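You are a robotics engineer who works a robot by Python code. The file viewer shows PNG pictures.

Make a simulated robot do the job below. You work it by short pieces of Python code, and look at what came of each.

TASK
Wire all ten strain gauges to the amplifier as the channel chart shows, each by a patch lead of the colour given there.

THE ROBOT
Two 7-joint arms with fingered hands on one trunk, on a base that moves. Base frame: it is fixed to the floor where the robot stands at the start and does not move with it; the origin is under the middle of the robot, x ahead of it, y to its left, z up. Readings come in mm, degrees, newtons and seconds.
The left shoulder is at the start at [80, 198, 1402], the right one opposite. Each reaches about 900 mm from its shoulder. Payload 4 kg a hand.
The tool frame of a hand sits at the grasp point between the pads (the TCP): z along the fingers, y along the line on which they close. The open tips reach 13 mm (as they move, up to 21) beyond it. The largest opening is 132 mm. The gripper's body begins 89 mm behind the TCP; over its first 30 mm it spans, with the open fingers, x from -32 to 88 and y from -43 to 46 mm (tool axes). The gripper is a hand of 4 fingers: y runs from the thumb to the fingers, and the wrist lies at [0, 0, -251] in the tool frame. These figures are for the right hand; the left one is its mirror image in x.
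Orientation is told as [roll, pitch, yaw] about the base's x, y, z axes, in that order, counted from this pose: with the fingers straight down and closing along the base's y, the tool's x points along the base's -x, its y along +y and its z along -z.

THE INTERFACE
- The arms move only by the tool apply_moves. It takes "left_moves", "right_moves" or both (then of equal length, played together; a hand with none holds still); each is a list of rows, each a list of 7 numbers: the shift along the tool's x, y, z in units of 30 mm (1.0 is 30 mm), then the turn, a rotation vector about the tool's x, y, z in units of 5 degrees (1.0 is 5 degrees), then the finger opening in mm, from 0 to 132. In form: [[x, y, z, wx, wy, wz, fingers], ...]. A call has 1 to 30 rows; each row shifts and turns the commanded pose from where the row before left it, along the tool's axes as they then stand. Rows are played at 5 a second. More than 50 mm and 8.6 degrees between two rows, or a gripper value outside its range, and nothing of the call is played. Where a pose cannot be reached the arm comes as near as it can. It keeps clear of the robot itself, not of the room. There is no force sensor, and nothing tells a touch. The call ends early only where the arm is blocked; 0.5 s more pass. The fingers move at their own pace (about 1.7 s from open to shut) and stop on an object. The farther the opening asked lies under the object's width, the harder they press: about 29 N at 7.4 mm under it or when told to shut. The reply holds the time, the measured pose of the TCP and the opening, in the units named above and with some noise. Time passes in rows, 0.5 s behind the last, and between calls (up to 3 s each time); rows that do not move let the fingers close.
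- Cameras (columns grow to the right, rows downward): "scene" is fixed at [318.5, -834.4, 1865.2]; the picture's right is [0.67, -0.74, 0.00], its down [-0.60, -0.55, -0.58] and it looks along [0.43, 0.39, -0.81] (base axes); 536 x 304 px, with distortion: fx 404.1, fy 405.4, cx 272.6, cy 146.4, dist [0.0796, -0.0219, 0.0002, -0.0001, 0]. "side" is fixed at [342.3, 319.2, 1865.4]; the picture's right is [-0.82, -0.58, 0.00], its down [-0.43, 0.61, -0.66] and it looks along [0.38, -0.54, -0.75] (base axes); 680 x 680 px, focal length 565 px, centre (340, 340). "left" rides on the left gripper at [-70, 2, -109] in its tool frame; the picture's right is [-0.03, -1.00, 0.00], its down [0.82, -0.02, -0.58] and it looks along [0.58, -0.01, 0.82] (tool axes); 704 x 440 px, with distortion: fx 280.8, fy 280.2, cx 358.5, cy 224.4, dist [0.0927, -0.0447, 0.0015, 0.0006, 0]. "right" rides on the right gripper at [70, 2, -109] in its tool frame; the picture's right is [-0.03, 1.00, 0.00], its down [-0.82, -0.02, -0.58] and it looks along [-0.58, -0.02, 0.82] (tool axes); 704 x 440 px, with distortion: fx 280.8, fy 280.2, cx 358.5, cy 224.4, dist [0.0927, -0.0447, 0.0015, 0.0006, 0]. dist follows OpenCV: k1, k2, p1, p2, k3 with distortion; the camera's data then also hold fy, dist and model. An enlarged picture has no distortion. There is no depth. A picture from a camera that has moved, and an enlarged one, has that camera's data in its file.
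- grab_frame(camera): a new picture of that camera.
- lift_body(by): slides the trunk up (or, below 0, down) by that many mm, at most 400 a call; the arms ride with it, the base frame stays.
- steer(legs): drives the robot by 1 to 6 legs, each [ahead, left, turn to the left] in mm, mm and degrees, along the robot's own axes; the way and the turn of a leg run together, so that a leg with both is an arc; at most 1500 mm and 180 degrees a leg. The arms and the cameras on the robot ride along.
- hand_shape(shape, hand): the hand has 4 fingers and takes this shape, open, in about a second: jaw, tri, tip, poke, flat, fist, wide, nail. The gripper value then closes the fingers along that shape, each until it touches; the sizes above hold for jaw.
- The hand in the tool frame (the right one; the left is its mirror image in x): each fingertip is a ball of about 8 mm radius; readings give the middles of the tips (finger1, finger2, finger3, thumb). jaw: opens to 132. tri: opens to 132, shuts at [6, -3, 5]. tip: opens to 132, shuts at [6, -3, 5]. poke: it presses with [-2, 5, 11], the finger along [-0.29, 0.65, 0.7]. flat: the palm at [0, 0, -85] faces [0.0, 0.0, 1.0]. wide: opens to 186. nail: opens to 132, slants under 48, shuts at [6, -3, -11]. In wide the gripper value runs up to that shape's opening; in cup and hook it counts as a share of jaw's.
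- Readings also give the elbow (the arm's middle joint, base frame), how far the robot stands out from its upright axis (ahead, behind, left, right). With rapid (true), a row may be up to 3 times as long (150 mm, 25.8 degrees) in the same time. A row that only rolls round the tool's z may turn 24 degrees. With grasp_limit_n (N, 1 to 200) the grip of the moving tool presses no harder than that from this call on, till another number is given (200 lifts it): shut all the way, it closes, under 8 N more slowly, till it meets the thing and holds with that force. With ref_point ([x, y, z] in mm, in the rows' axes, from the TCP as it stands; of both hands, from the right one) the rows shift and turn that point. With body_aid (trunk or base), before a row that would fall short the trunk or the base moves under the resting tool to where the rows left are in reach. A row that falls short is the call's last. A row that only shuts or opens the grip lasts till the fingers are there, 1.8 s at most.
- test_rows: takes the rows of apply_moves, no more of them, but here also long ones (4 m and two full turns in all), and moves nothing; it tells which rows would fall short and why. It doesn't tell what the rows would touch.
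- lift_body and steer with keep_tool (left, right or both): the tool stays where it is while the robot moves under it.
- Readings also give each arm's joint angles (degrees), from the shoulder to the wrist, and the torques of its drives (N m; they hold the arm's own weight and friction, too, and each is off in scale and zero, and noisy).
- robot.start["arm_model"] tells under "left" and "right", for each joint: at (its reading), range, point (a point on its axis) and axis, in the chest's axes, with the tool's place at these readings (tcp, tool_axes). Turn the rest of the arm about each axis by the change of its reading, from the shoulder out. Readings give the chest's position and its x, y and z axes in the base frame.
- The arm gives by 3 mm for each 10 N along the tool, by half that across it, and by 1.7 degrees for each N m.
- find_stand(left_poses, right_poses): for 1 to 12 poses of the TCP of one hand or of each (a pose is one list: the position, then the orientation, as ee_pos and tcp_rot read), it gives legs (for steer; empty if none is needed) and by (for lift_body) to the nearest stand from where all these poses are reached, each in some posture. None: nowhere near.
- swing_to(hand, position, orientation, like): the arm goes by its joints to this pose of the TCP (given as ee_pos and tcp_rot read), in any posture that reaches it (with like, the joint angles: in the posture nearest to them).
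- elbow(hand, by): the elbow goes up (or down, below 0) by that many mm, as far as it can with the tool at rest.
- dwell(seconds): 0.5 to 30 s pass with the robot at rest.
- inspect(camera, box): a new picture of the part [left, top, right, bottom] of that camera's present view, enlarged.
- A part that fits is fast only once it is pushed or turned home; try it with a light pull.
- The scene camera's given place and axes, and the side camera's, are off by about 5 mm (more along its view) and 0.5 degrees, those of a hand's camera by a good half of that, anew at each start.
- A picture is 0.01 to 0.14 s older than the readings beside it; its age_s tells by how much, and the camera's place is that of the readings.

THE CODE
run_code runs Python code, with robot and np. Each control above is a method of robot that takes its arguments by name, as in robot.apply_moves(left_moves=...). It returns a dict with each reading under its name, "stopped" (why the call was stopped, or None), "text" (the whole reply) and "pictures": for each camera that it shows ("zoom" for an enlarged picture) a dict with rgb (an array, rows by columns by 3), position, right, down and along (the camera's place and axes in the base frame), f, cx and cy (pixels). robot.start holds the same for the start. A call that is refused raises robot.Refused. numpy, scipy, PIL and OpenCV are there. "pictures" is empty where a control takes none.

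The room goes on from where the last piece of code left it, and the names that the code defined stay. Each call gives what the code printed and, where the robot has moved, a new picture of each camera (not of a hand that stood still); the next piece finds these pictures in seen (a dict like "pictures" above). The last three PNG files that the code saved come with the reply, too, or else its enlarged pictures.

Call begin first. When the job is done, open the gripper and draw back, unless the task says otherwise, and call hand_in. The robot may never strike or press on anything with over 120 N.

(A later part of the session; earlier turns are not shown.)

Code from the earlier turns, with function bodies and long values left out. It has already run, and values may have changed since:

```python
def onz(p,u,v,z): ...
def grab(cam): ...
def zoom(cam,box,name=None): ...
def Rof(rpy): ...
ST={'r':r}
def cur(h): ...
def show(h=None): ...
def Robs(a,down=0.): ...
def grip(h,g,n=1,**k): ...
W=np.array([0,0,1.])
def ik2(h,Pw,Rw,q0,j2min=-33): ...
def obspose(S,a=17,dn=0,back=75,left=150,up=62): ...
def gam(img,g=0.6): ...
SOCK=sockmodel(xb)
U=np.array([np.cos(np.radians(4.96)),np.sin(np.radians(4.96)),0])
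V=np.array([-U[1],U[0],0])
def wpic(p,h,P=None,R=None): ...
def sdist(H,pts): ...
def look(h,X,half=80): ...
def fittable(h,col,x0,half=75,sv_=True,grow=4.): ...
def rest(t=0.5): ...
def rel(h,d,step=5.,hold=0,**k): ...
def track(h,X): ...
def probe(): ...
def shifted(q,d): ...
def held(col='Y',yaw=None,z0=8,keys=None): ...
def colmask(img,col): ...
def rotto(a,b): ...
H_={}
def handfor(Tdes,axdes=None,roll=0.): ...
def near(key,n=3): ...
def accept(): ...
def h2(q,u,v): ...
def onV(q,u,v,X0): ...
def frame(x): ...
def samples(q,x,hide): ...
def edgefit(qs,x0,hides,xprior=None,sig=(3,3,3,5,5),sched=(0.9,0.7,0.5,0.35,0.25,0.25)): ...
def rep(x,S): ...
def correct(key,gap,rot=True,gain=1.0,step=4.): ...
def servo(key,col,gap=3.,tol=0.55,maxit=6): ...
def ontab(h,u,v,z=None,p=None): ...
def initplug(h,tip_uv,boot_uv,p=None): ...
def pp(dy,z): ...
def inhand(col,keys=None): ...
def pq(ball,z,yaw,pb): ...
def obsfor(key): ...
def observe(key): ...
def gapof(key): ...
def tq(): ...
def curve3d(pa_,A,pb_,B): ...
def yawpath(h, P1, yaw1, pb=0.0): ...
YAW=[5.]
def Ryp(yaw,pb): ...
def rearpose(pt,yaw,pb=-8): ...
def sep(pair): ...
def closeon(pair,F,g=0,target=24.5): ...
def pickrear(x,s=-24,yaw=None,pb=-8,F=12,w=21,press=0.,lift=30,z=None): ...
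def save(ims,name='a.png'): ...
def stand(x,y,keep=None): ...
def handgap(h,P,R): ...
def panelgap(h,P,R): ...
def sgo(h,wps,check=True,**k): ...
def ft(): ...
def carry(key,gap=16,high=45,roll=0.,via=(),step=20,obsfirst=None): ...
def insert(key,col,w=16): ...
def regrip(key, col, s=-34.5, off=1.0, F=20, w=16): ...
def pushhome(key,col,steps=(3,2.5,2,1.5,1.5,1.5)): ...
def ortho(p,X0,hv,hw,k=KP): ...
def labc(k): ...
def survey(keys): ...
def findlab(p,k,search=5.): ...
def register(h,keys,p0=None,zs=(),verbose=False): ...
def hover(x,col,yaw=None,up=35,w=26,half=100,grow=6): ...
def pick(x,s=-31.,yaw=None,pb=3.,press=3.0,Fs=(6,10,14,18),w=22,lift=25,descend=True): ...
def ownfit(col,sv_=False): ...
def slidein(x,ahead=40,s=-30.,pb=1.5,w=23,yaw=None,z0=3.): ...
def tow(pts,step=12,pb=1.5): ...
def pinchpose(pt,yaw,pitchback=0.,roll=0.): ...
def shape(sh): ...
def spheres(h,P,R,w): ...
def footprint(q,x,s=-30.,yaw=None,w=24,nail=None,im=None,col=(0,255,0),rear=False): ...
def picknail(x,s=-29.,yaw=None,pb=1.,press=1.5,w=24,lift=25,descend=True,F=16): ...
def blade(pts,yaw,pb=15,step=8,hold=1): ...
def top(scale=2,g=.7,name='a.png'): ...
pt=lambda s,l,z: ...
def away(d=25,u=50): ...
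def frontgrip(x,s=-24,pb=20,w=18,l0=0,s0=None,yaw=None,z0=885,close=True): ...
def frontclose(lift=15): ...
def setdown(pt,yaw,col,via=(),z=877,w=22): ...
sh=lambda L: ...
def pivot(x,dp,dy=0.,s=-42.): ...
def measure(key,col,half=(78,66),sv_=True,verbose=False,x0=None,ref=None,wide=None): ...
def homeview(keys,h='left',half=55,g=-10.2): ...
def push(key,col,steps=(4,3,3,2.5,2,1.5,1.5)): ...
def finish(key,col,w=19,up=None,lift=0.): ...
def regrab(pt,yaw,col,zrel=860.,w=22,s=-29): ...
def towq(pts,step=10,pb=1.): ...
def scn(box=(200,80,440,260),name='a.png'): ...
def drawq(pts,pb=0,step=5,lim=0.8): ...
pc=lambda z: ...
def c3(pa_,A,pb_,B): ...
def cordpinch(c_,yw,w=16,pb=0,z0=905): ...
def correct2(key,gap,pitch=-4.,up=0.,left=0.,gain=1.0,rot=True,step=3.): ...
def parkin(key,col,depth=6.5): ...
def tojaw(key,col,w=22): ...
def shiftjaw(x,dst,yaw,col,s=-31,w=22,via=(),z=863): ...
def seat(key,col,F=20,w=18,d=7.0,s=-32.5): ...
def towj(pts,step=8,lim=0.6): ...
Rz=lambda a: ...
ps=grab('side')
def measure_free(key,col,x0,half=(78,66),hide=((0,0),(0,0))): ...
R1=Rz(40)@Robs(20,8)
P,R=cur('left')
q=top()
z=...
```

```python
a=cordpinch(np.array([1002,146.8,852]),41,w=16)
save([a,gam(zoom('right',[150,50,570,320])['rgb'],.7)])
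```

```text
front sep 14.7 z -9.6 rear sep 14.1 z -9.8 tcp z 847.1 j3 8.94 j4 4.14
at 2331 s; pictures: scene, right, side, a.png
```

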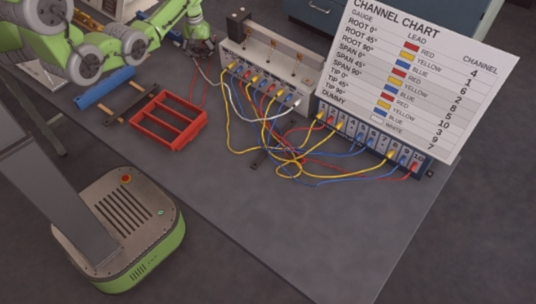

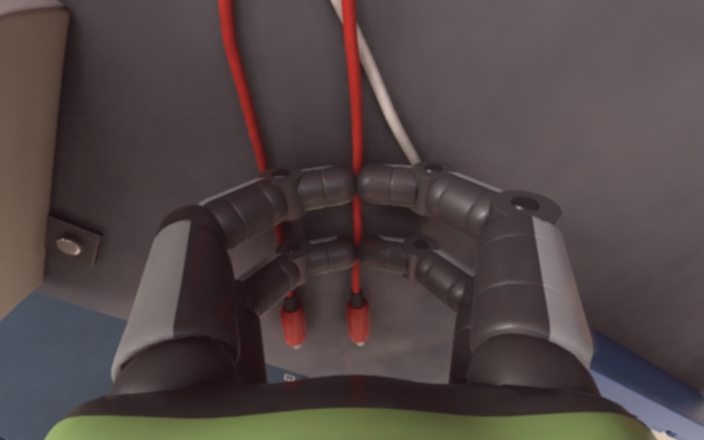

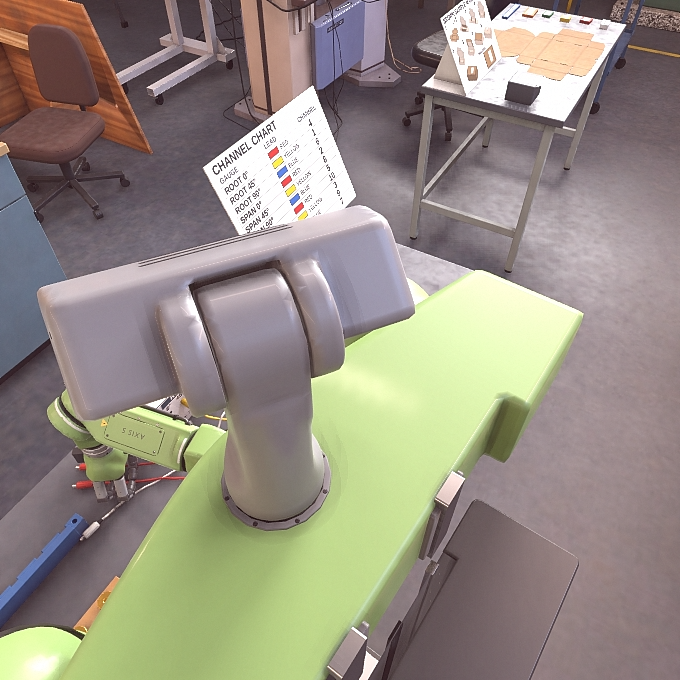

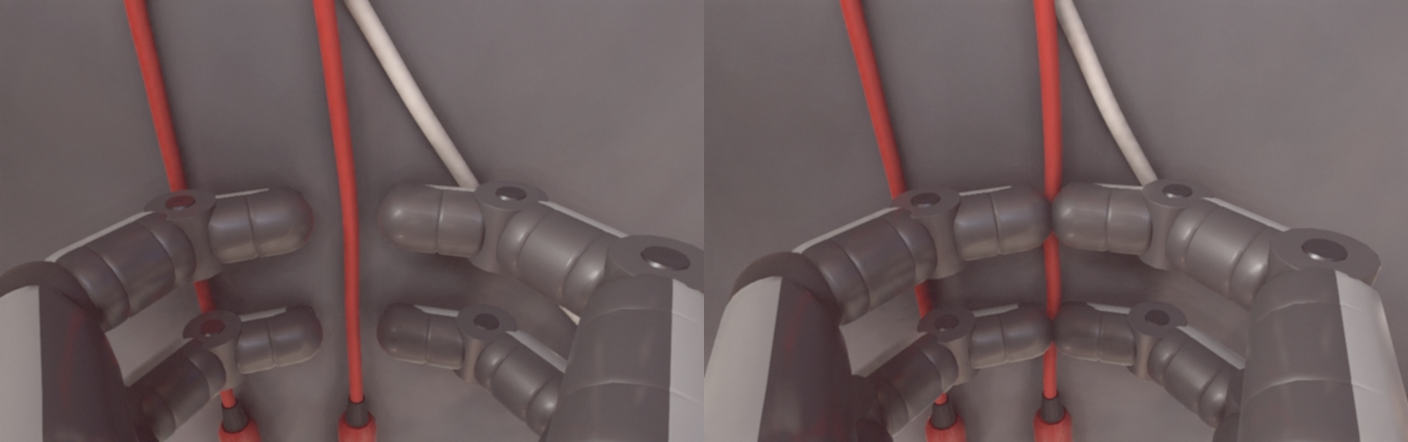

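```python
drawq([(998,144,880,41),(995,143,915,41)]);a=gam(grab('right')['rgb'],.7)
drawq([(985,145,944,44),(935,180,946,58),(888,205,944,70)],step=8);rest(1.0)
save([a,gam(grab('right')['rgb'],.7)])
```

```text
(998, 144, 880, 41) sep 14.7/14.1 [0.06, 18.84, 11.05, 5.22, 0.01, 0.19, -0.02]
(995, 143, 915, 41) sep 14.7/14.1 [0.25, 18.38, 11.5, 5.38, 0.1, -0.01, -0.06]
(985, 145, 944, 44) sep 14.7/14.1 [1.04, 18.08, 11.05, 5.54, 0.02, 0.16, -0.05]
(935, 180, 946, 58) sep 14.7/14.1 [0.55, 15.08, 11.72, 5.26, 0.07, 0.15, 0.04]
(888, 205, 944, 70) sep 14.7/14.1 [0.58, 12.65, 11.66, 5.87, 0.17, -0.08, -0.04]
at 2341 s; pictures: scene, right, side, a.png
```

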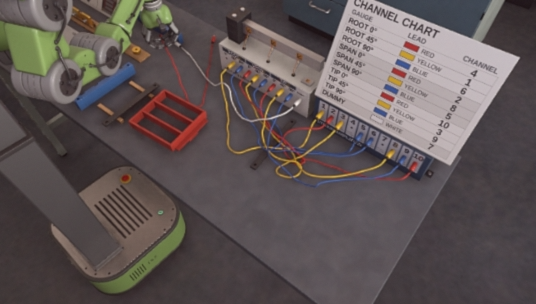

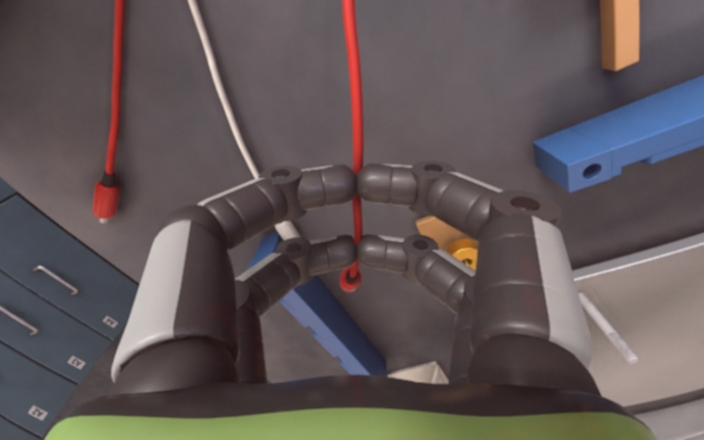

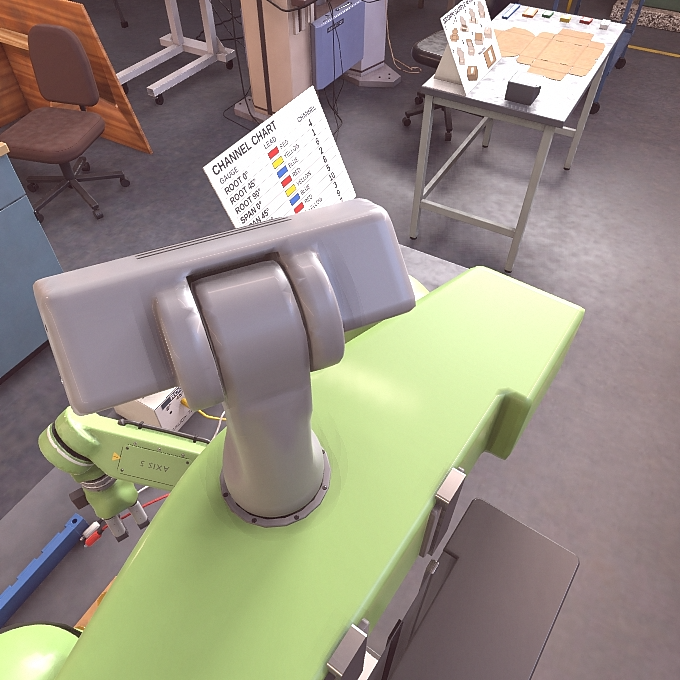

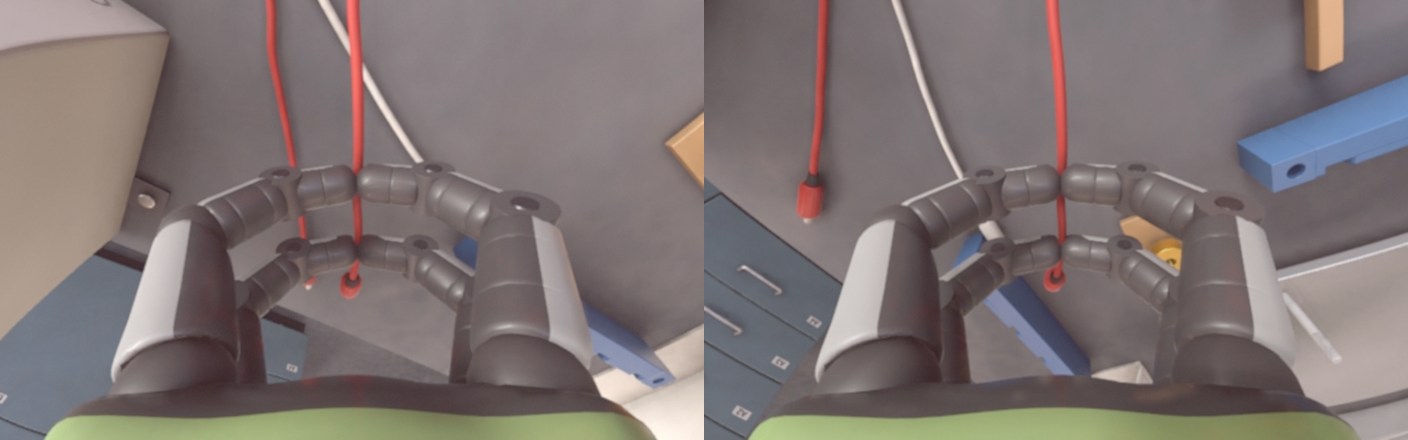

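```python
ps=wpic(grab('side'),'side');q=wpic(grab('right'),'right')
for uv,z in (((212,528),865),((205,537),865),((238,533),858),((200,587),858),((279,435),900),((232,505),900)): print(uv,onz(ps,*uv,z).round())
print(onz(q,620,68,850).round(),onz(q,535,150,850).round())
drawq([(878,185,915,72),(869,160,888,74),(863,140,863,74)],step=5);rest(.8)
grip('right',16,2,grasp_limit_n=200);rest(.5)
drawq([(863,140,900,74)],step=8)
sgo('right',[pinchpose([935,190,950],80,0)],step=12,hold=3);YAW[0]=80
q=top()
```

```text
Traceback (most recent call last):
  File "code314", line 1, in <module>
    ps=wpic(grab('side'),'side');q=wpic(grab('right'),'right')
  File "code26", line 20, in wpic
    if P is None: P,R=cur(h)
                      ~~~^^^
  File "code10", line 8, in cur
    def cur(h): return pose(ST['r'],h)
                       ~~~~^^^^^^^^^^^
  File "code8", line 6, in pose
    def pose(r,h): return np.array(r[h+'_ee_pos'],float),Rof(r[h+'_tcp_rot'])
                                   ~^^^^^^^^^^^^^
KeyError: 'side_ee_pos'
at 2341 s; pictures: none, as the robot has not moved
```

```python
ps=grab('side');q=wpic(grab('right'),'right')
for uv,z in (((212,528),865),((205,537),865),((238,533),858),((200,587),858),((279,435),900),((232,505),900)): print(uv,onz(ps,*uv,z).round())
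print(onz(q,620,68,850).round(),onz(q,535,150,850).round())
```

```text
(212, 528) [780. 104. 865.]
(205, 537) [779. 123. 865.]
(238, 533) [738.  82. 858.]
(200, 587) [727. 191. 858.]
(279, 435) [ 789. -105.  900.]
(232, 505) [765.  59. 900.]
[723. 198. 850.] [769. 233. 850.]
at 2341 s; pictures: none, as the robot has not moved
```

```python
drawq([(878,185,915,72),(869,160,888,74),(863,140,863,74)],step=5);rest(.8)
grip('right',16,2,grasp_limit_n=200);rest(.5)
drawq([(863,140,900,74)],step=8)
sgo('right',[pinchpose([935,190,950],80,0)],step=12,hold=3);YAW[0]=80
q=top()
```

```text
(878, 185, 915, 72) sep 14.7/14.1 [0.5, 10.82, 11.37, 5.93, 0.07, -0.08, -0.06]
(869, 160, 888, 74) sep 14.7/14.1 [-0.14, 10.83, 10.7, 5.34, 0.1, -0.06, 0.01]
(863, 140, 863, 74) sep 14.7/14.1 [0.52, 8.92, 10.53, 5.83, 0.09, -0.06, -0.06]
(863, 140, 900, 74) sep 32.7/32.3 [0.03, 10.04, 10.73, 5.27, -0.13, 0.16, -0.06]
at 2354 s; pictures: scene, right, side, a.png
```

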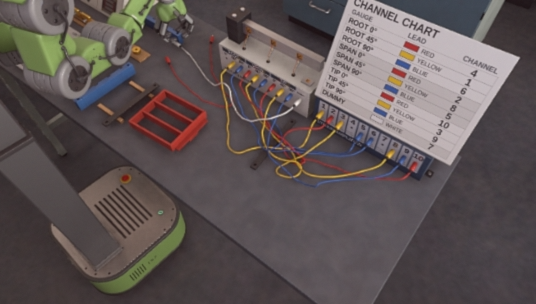

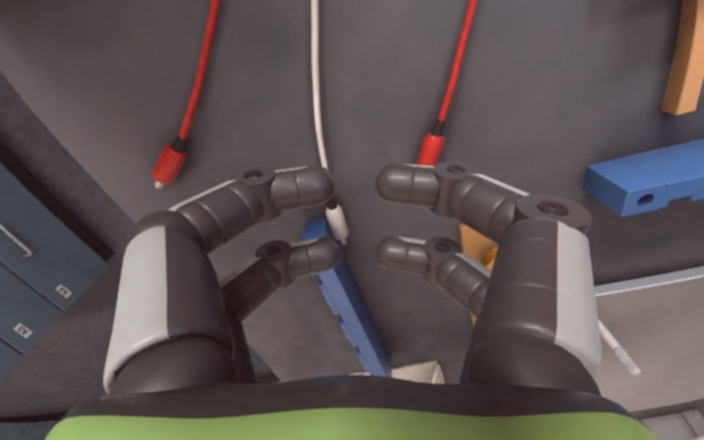

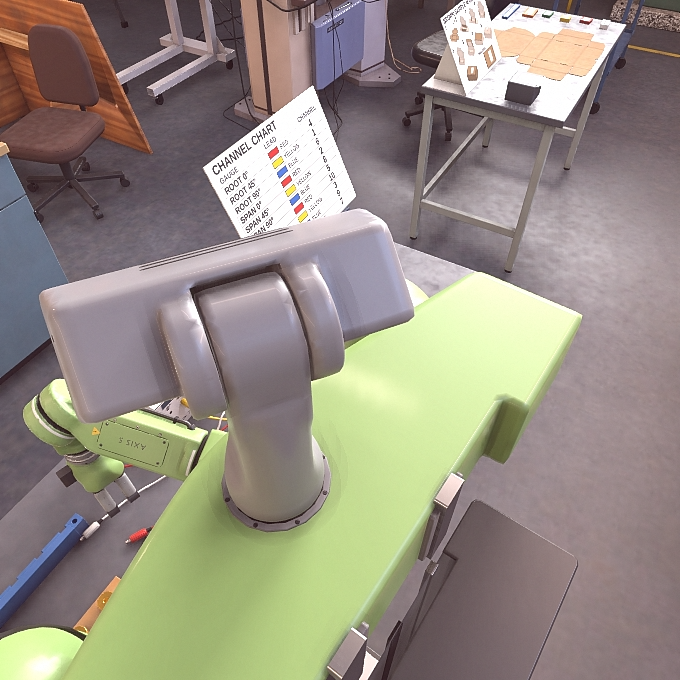

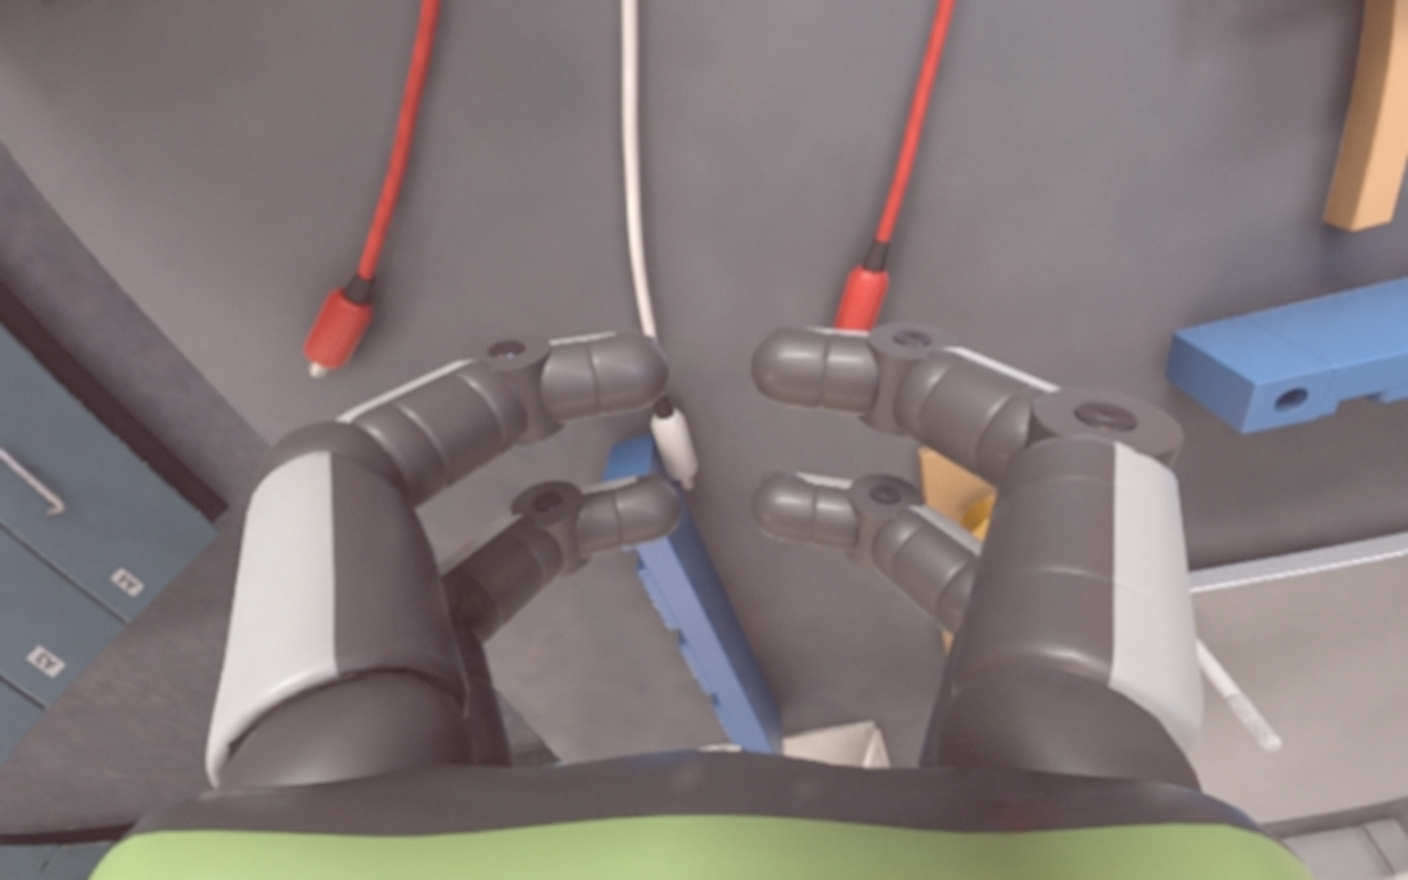

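```python
pts=[onz(q,*uv,851) for uv in((314,50),(315,100),(321,145),(325,167))];print(np.round(pts,1),onz(q,331,200,855),onz(q,345,244,855),onz(q,326,219,849),onz(q,304,222,849))
c_=pts[2];d=pts[3]-pts[1];yw=np.degrees(np.arctan2(d[1],d[0]));print(c_,yw)
a=cordpinch(np.array([c_[0],c_[1],852]),yw,w=16)
save([a,gam(zoom('right',[150,50,570,320])['rgb'],.7)])
```

```text
[[944.8 113.3 851. ]
 [952.6 139.4 851. ]
 [957.4 168.7 851. ]
 [959.3 185.6 851. ]] [961.69 212.17 855.  ] [961.55 258.81 855.  ] [972.38 232.88 849.  ] [991.92 231.88 849.  ]
[957.39 168.73 851.  ] 81.6437457162823
front sep 14.0 z -10.0 rear sep 14.1 z -9.3 tcp z 848.4 j3 10.21 j4 4.32
at 2361 s; pictures: scene, right, side, a.png
```

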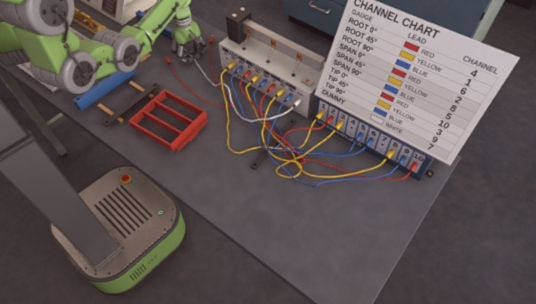

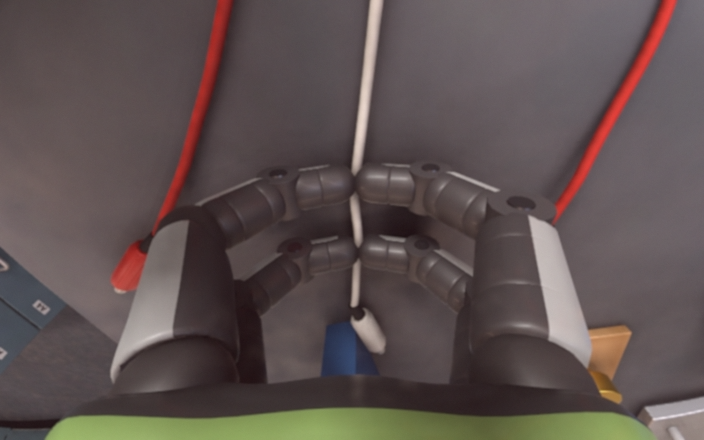

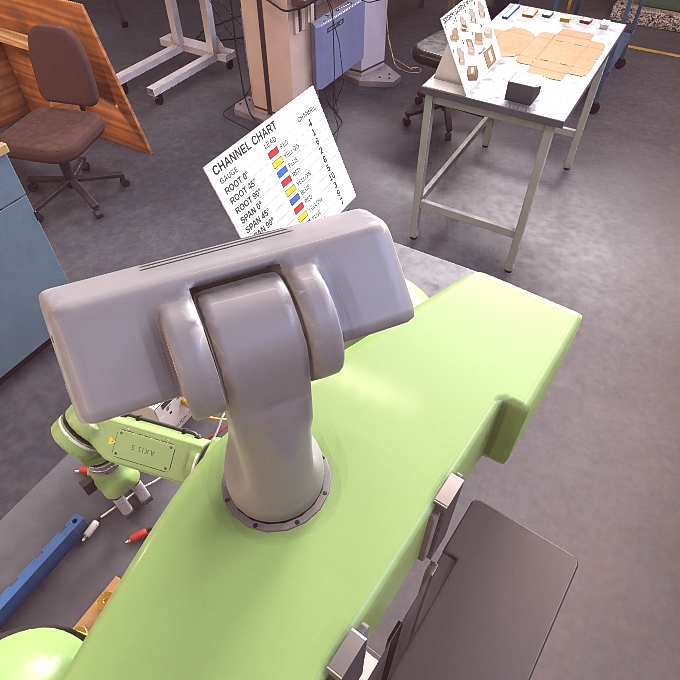

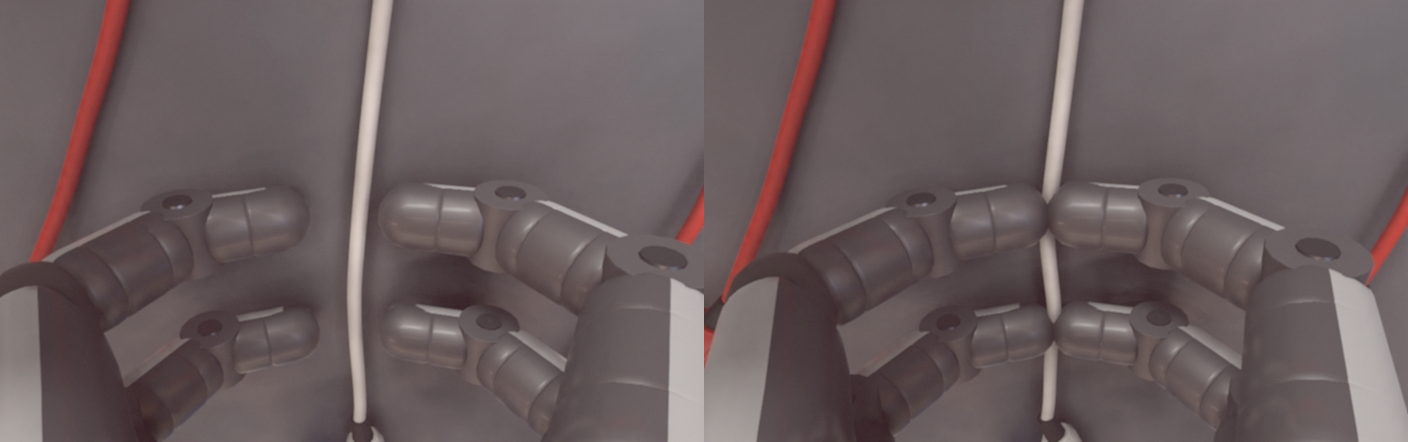

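```python
drawq([(956,160,861,82),(950,115,861,82)],step=4);rest(.6)
drawq([(950,115,858,82)],step=4)
grip('right',16,2,grasp_limit_n=200);rest(.5)
drawq([(950,115,900,82)],step=8)
sgo('right',[pinchpose([952,172,905],82,3)],g=24,step=12,hold=3)
q=top()
```

```text
(956, 160, 861, 82) sep 14.0/14.1 [0.46, 14.75, 9.99, 5.22, 0.11, -0.06, 0.01]
(950, 115, 861, 82) sep 14.0/14.1 [0.43, 15.64, 10.96, 5.13, -0.01, 0.03, -0.05]
(950, 115, 858, 82) sep 14.0/15.0 [-0.22, 14.38, 10.43, 4.49, 0.08, 0.25, -0.09]
(950, 115, 900, 82) sep 32.6/32.7 [-0.27, 14.86, 11.41, 5.48, -0.05, 0.06, -0.07]
at 2371 s; pictures: scene, right, side, a.png
```

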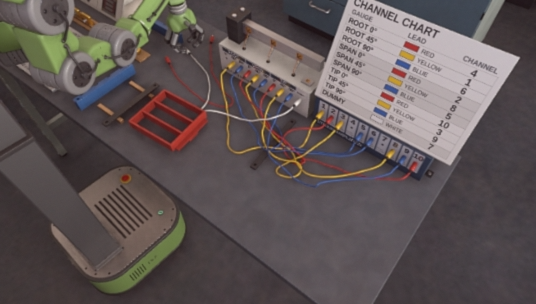

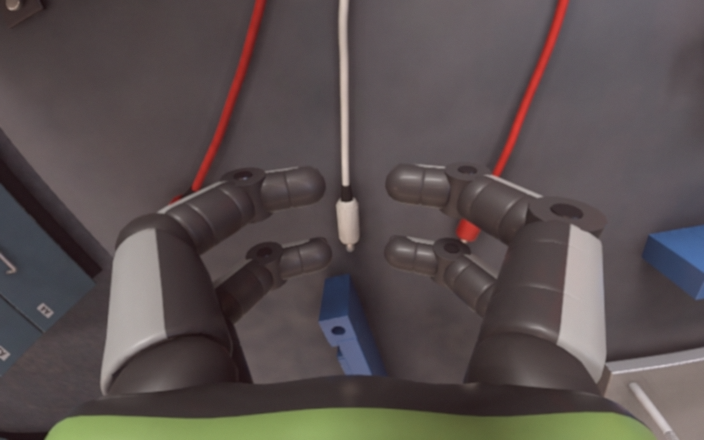

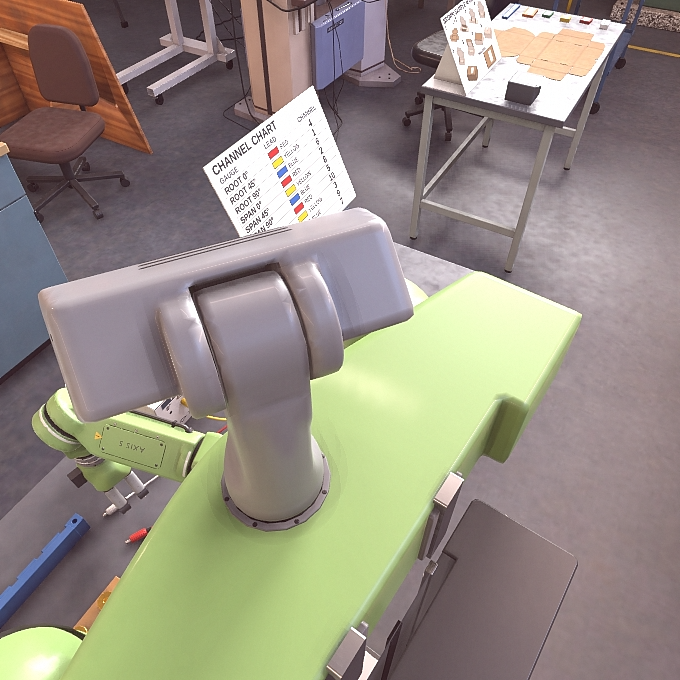

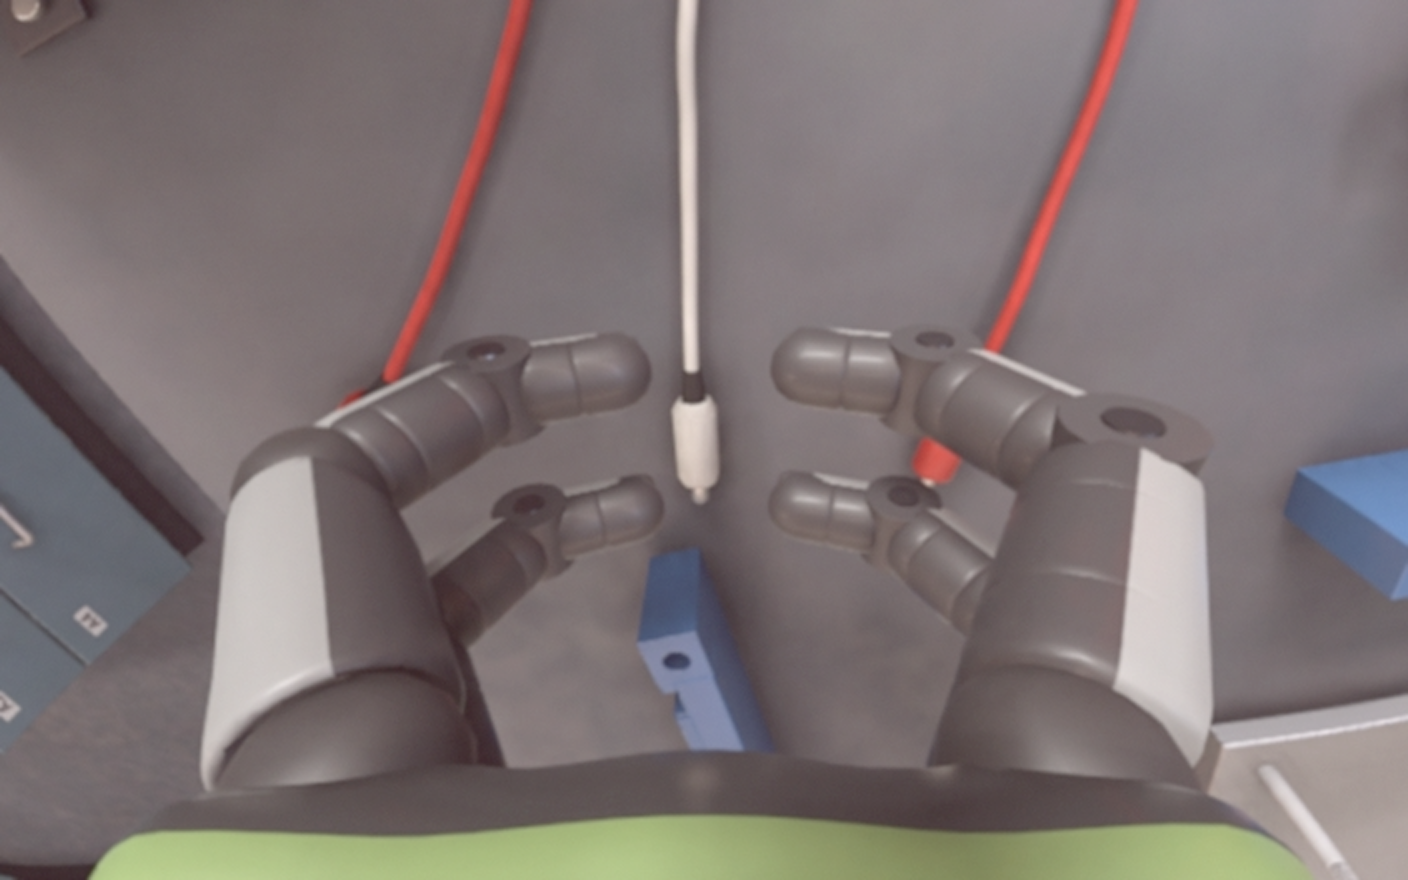

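```python
x0=initplug('right',(350,251),(346,186),q);xw=hover(x0,'W',up=40,w=22,grow=7);print(xw)
b=np.array([*ST['r']['robot x, y, heading'][:2],0.])
Hs=dict(H_);H_['tip']=np.array([-49,0,-8.]);H_['ax']=np.array([1.,0,0]);H_['ax']=Rof([0,1,0]).T@np.array([1.,0,0])
for by in (-200,-150,-100,-50,0):
  for bx in (405,445):
    D=np.array([bx,by,0])-b;out=f'{bx},{by}: '
    P1,R1=handfor(SOCK['G1']+6*U,roll=-22);qq,e=ik2('right',P1-D,R1,ST['r']['right_joint angles']);out+=f'R e{e:.1f} {np.round(qq)} '
    for o in (dict(a=8,dn=8,back=35,left=165,up=50),dict(a=20,dn=8,back=50,left=165,up=50)):
        P_,R_=obspose(SOCK['G1'],**o);qq,e=ik2('left',P_-D,R_,[16,-5,13,84,115,-105,35],j2min=-39);out+=f'| L e{e:.1f} {np.round(qq)} '
    print(out)
```

```text
table fit [964.36 203.74 855.2   81.64  -0.  ] [51.]
[964.36 203.74 855.2   81.64  -0.  ]
405,-200: R e34.8 [-46.  72. -12.  19. 129. 109.  97.] | L e24.9 [  44.   59.  -12.   19.  130. -154.   32.] | L e0.0 [  48.   38.    1.   36.  136. -151.   42.] 
445,-200: R e15.0 [-49.  71. -12.  19. 128. 113.  98.] | L e6.6 [  47.   60.  -12.   13.  133. -161.   32.] | L e0.0 [  51.   22.   24.   30.  144. -161.   51.] 
405,-150: R e9.3 [-43.  71. -12.  19. 127. 111.  93.] | L e2.6 [  40.   57.  -12.   19.  129. -150.   28.] | L e0.0 [  44.   25.    7.   50.  136. -146.   46.] 
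445,-150: R e0.0 [-46.  50.  12.  24. 119. 126.  85.] | L e0.0 [  43.   31.   28.    7.  138. -161.   39.] | L e0.0 [  47.   15.   15.   55.  145. -156.   57.] 
405,-100: R e0.0 [-40.  47.  15.  25. 119. 125.  80.] | L e0.0 [  36.   34.    4.   39.  138. -152.   45.] | L e0.0 [  39.   16.   10.   60.  133. -138.   46.] 
445,-100: R e0.0 [-42.  32.  29.  31. 112. 135.  74.] | L e0.0 [  39.   17.   28.   33.  146. -161.   53.] | L e0.0 [  43.    8.   14.   66.  139. -146.   53.] 
405,-50: R e0.0 [-36.  32.  29.  31. 114. 131.  70.] | L e0.0 [  31.   25.    7.   50.  135. -144.   45.] | L e0.0 [  34.    9.   11.   68.  128. -130.   43.] 
445,-50: R e0.0 [-38.  20.  40.  36. 108. 139.  66.] | L e0.0 [  34.   14.   13.   58.  142. -152.   55.] | L e0.0 [  37.    2.   14.   74.  133. -136.   49.] 
405,0: R e0.0 [-31.  22.  38.  36. 111. 134.  63.] | L e0.0 [  26.   19.    8.   58.  131. -135.   43.] | L e0.0 [  28.    4.   12.   74.  123. -121.   40.] 
445,0: R e0.0 [-34.  10.  47.  41. 106. 140.  59.] | L e0.0 [  28.    9.   12.   66.  135. -141.   49.] | L e0.0 [  31.   -3.   14.   80.  126. -125.   44.]
at 2372 s; pictures: scene, right, side, a.png
```

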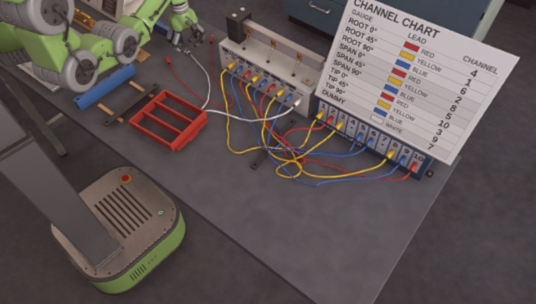

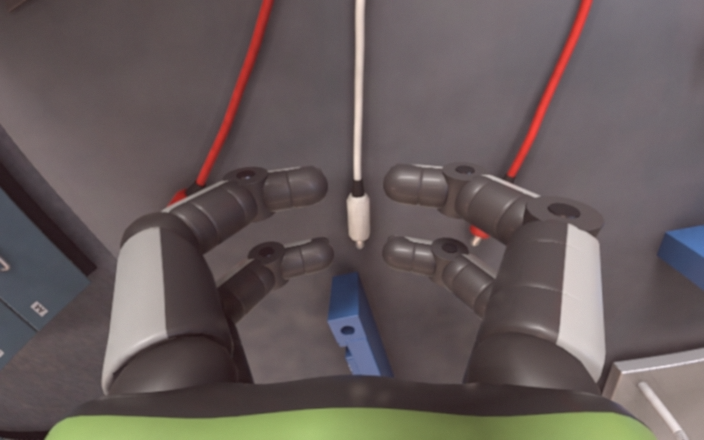

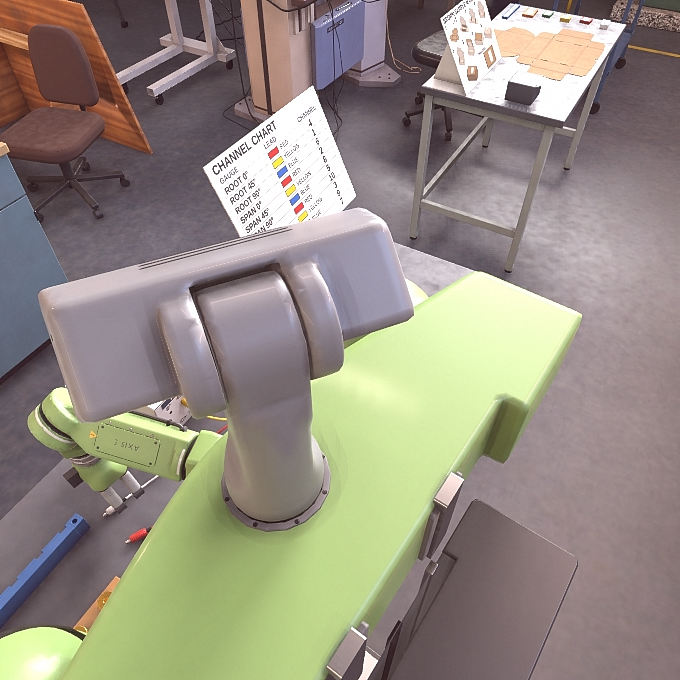

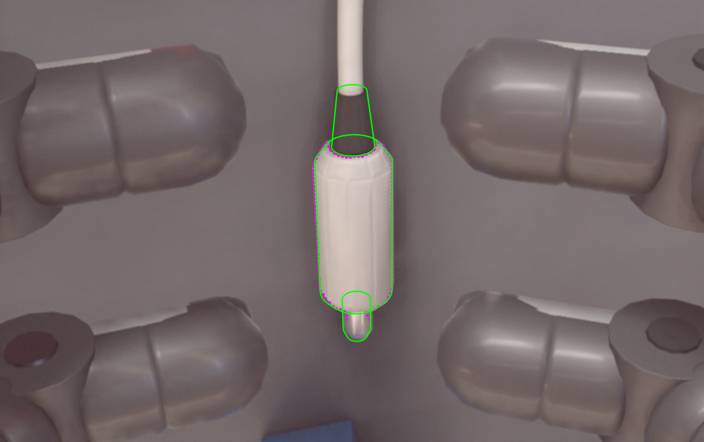

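```python
print(picknail(xw,s=-31,w=22))
```

```text
down front sep 39.1 z -11.6 rear sep 37.1 z -11.2 tcp z 846.8 j3 11.3 j4 5.41
5N front sep 26.0 z -11.1 rear sep 15.6 z -10.1 tcp z 847.1 j3 10.74 j4 5.22
9N front sep 23.8 z -11.2 rear sep 14.5 z -10.5 tcp z 847.1 j3 11.15 j4 5.53
up front sep 23.8 z -11.2 rear sep 14.5 z -10.5 tcp z 872.9 j3 11.28 j4 5.07
firm front sep 23.5 z -12.1 rear sep 14.4 z -11.0 tcp z 872.8 j3 11.42 j4 5.22
True
at 2382 s; pictures: scene, right, side, a.png
```

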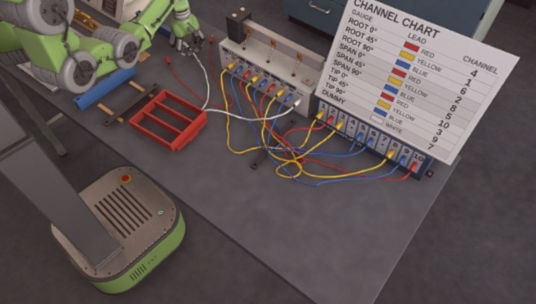

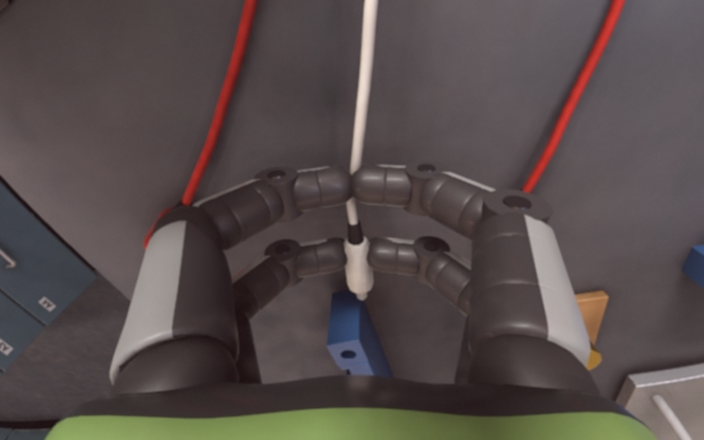

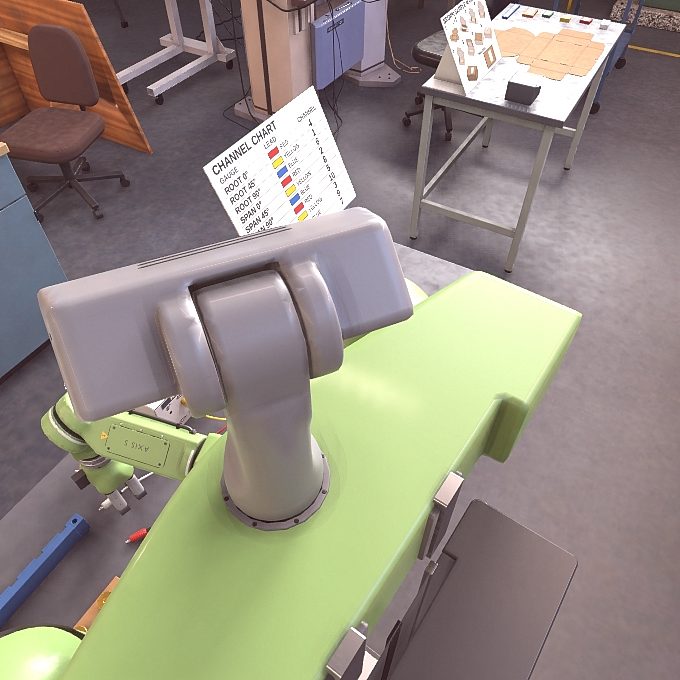

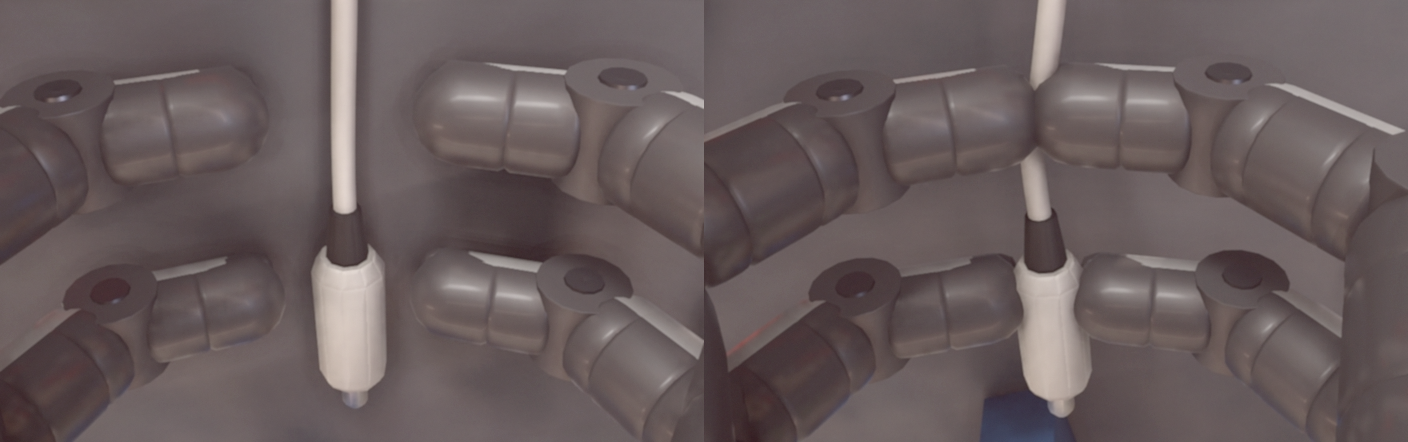

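```python
towq([(950,150,925,80),(935,100,955,62),(910,40,960,35),(895,-18,960,5)],pb=0)
stand(432,-20,keep='right');show('right');show('left');print(ft())
z=zoom('scene',[120,10,340,190]);save([gam(z['rgb'],.7)])
```

```text
(950, 150, 925, 80) sep 23.5/13.7 [0.31, 14.56, 11.59, 5.19, -0.13, -0.09, -0.06]
(935, 100, 955, 62) sep 23.5/14.5 [0.62, 12.67, 11.17, 5.53, 0.06, 0.16, -0.07]
(910, 40, 960, 35) sep 23.5/14.5 [0.08, 10.24, 11.59, 4.98, -0.1, 0.13, -0.07]
(895, -18, 960, 5) sep 23.5/14.5 [-0.05, 9.71, 11.03, 5.14, -0.04, -0.04, 0.0]
base [433.2, -22.4, -0.2]
right [876.5, -21.5, 949.6] [0.2, -0.2, 5.7] w 1.6 q [-28.9, -11.8, 62.5, 62.5, 119.9, 147.9, 53.1] el [617.0, -163.9, 1115.6]
base [433.2, -22.4, -0.2] chest [435.1, -22.9, 1358.1] t 2394.8
left [836.7, 292.3, 1073.6] [0.5, -81.9, -30.8] w 91.1 q [66.2, -22.6, 21.7, 111.9, 127.2, -122.6, 62.3] el [501.6, 144.1, 1033.8]
base [433.2, -22.4, -0.2] chest [435.1, -22.9, 1358.1] t 2394.8
front sep 23.5 z -12.1 rear sep 14.5 z -10.9 tcp z 949.6 j3 10.67 j4 5.38
at 2395 s; pictures: scene, right, left, side, a.png
```

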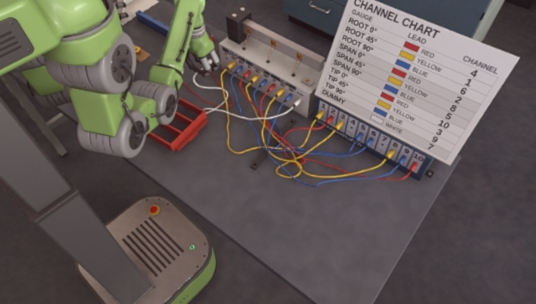

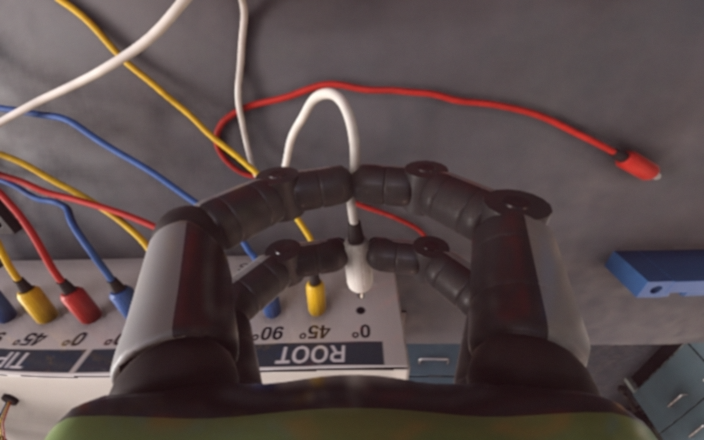

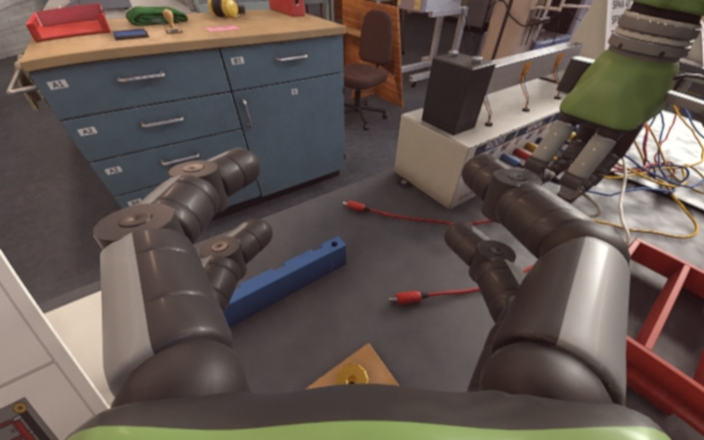

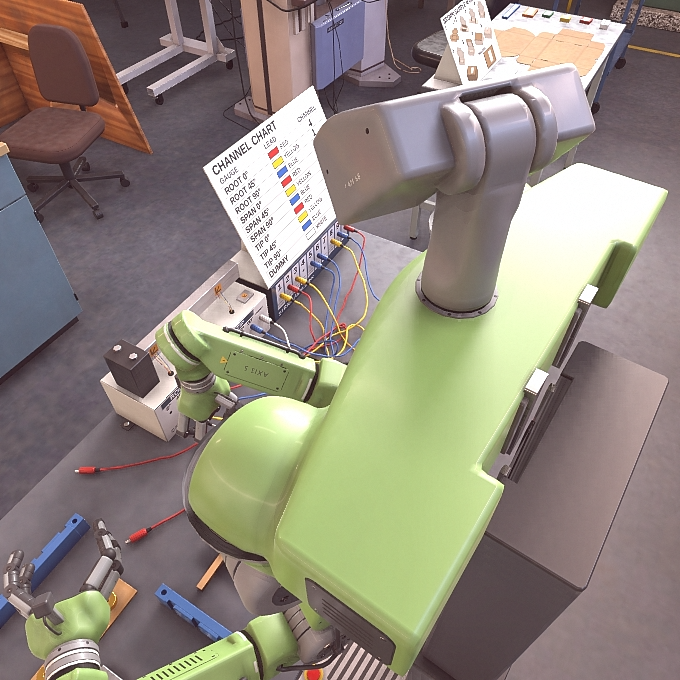

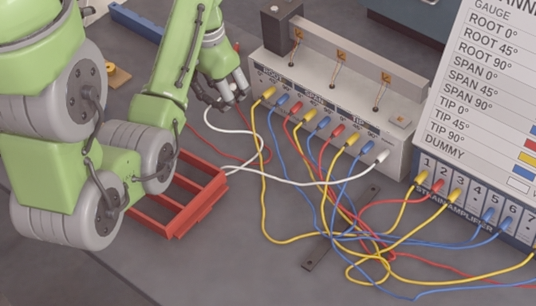

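```python
_obsfor0=obsfor
G1OBS=dict(a=14,dn=8,back=42,left=170,up=50)
def obsfor(key):
    if key=='G1': return obspose(SOCK['G1'],**G1OBS)
    return _obsfor0(key)
S=SOCK['G1']
sgo('right',[handfor(S-55*U+35*W,roll=-22),handfor(S-40*U+8*W,roll=-22)],step=10,hold=0);YAW[0]=5
P_,R_=obsfor('G1');sgo('left',[(P_-40*U+50*V+50*W,R_),(P_,R_)],g=90,step=15,hold=1);show('left')
sgo('right',[handfor(S-18*U,roll=-22)],step=8,hold=2);print(ft(),handgap('right',*cur('right')))
x=measure('G1','W')
```

```text
left [932.0, 155.2, 966.8] [-0.9, -82.0, -75.0] w 91.1 q [31.8, 8.8, 10.2, 70.2, 132.9, -136.8, 48.2] el [609.5, 234.9, 1043.4]
base [433.3, -22.3, -0.2] chest [435.4, -21.8, 1357.0] t 2401.3
front sep 23.5 z -12.1 rear sep 14.5 z -10.9 tcp z 910.8 j3 11.1 j4 4.92 59.37825890326923
no landmarks left
G1 gap 19.04 left 1.61 up 3.62 yaw 1.32 pitch 3.16 [[50, 4, 11], [19, 16, 11]] tip/tool [-48.4   0.5 -10.9] socks G1 4 /  0
at 2403 s; pictures: scene, right, left, side, a.png
```

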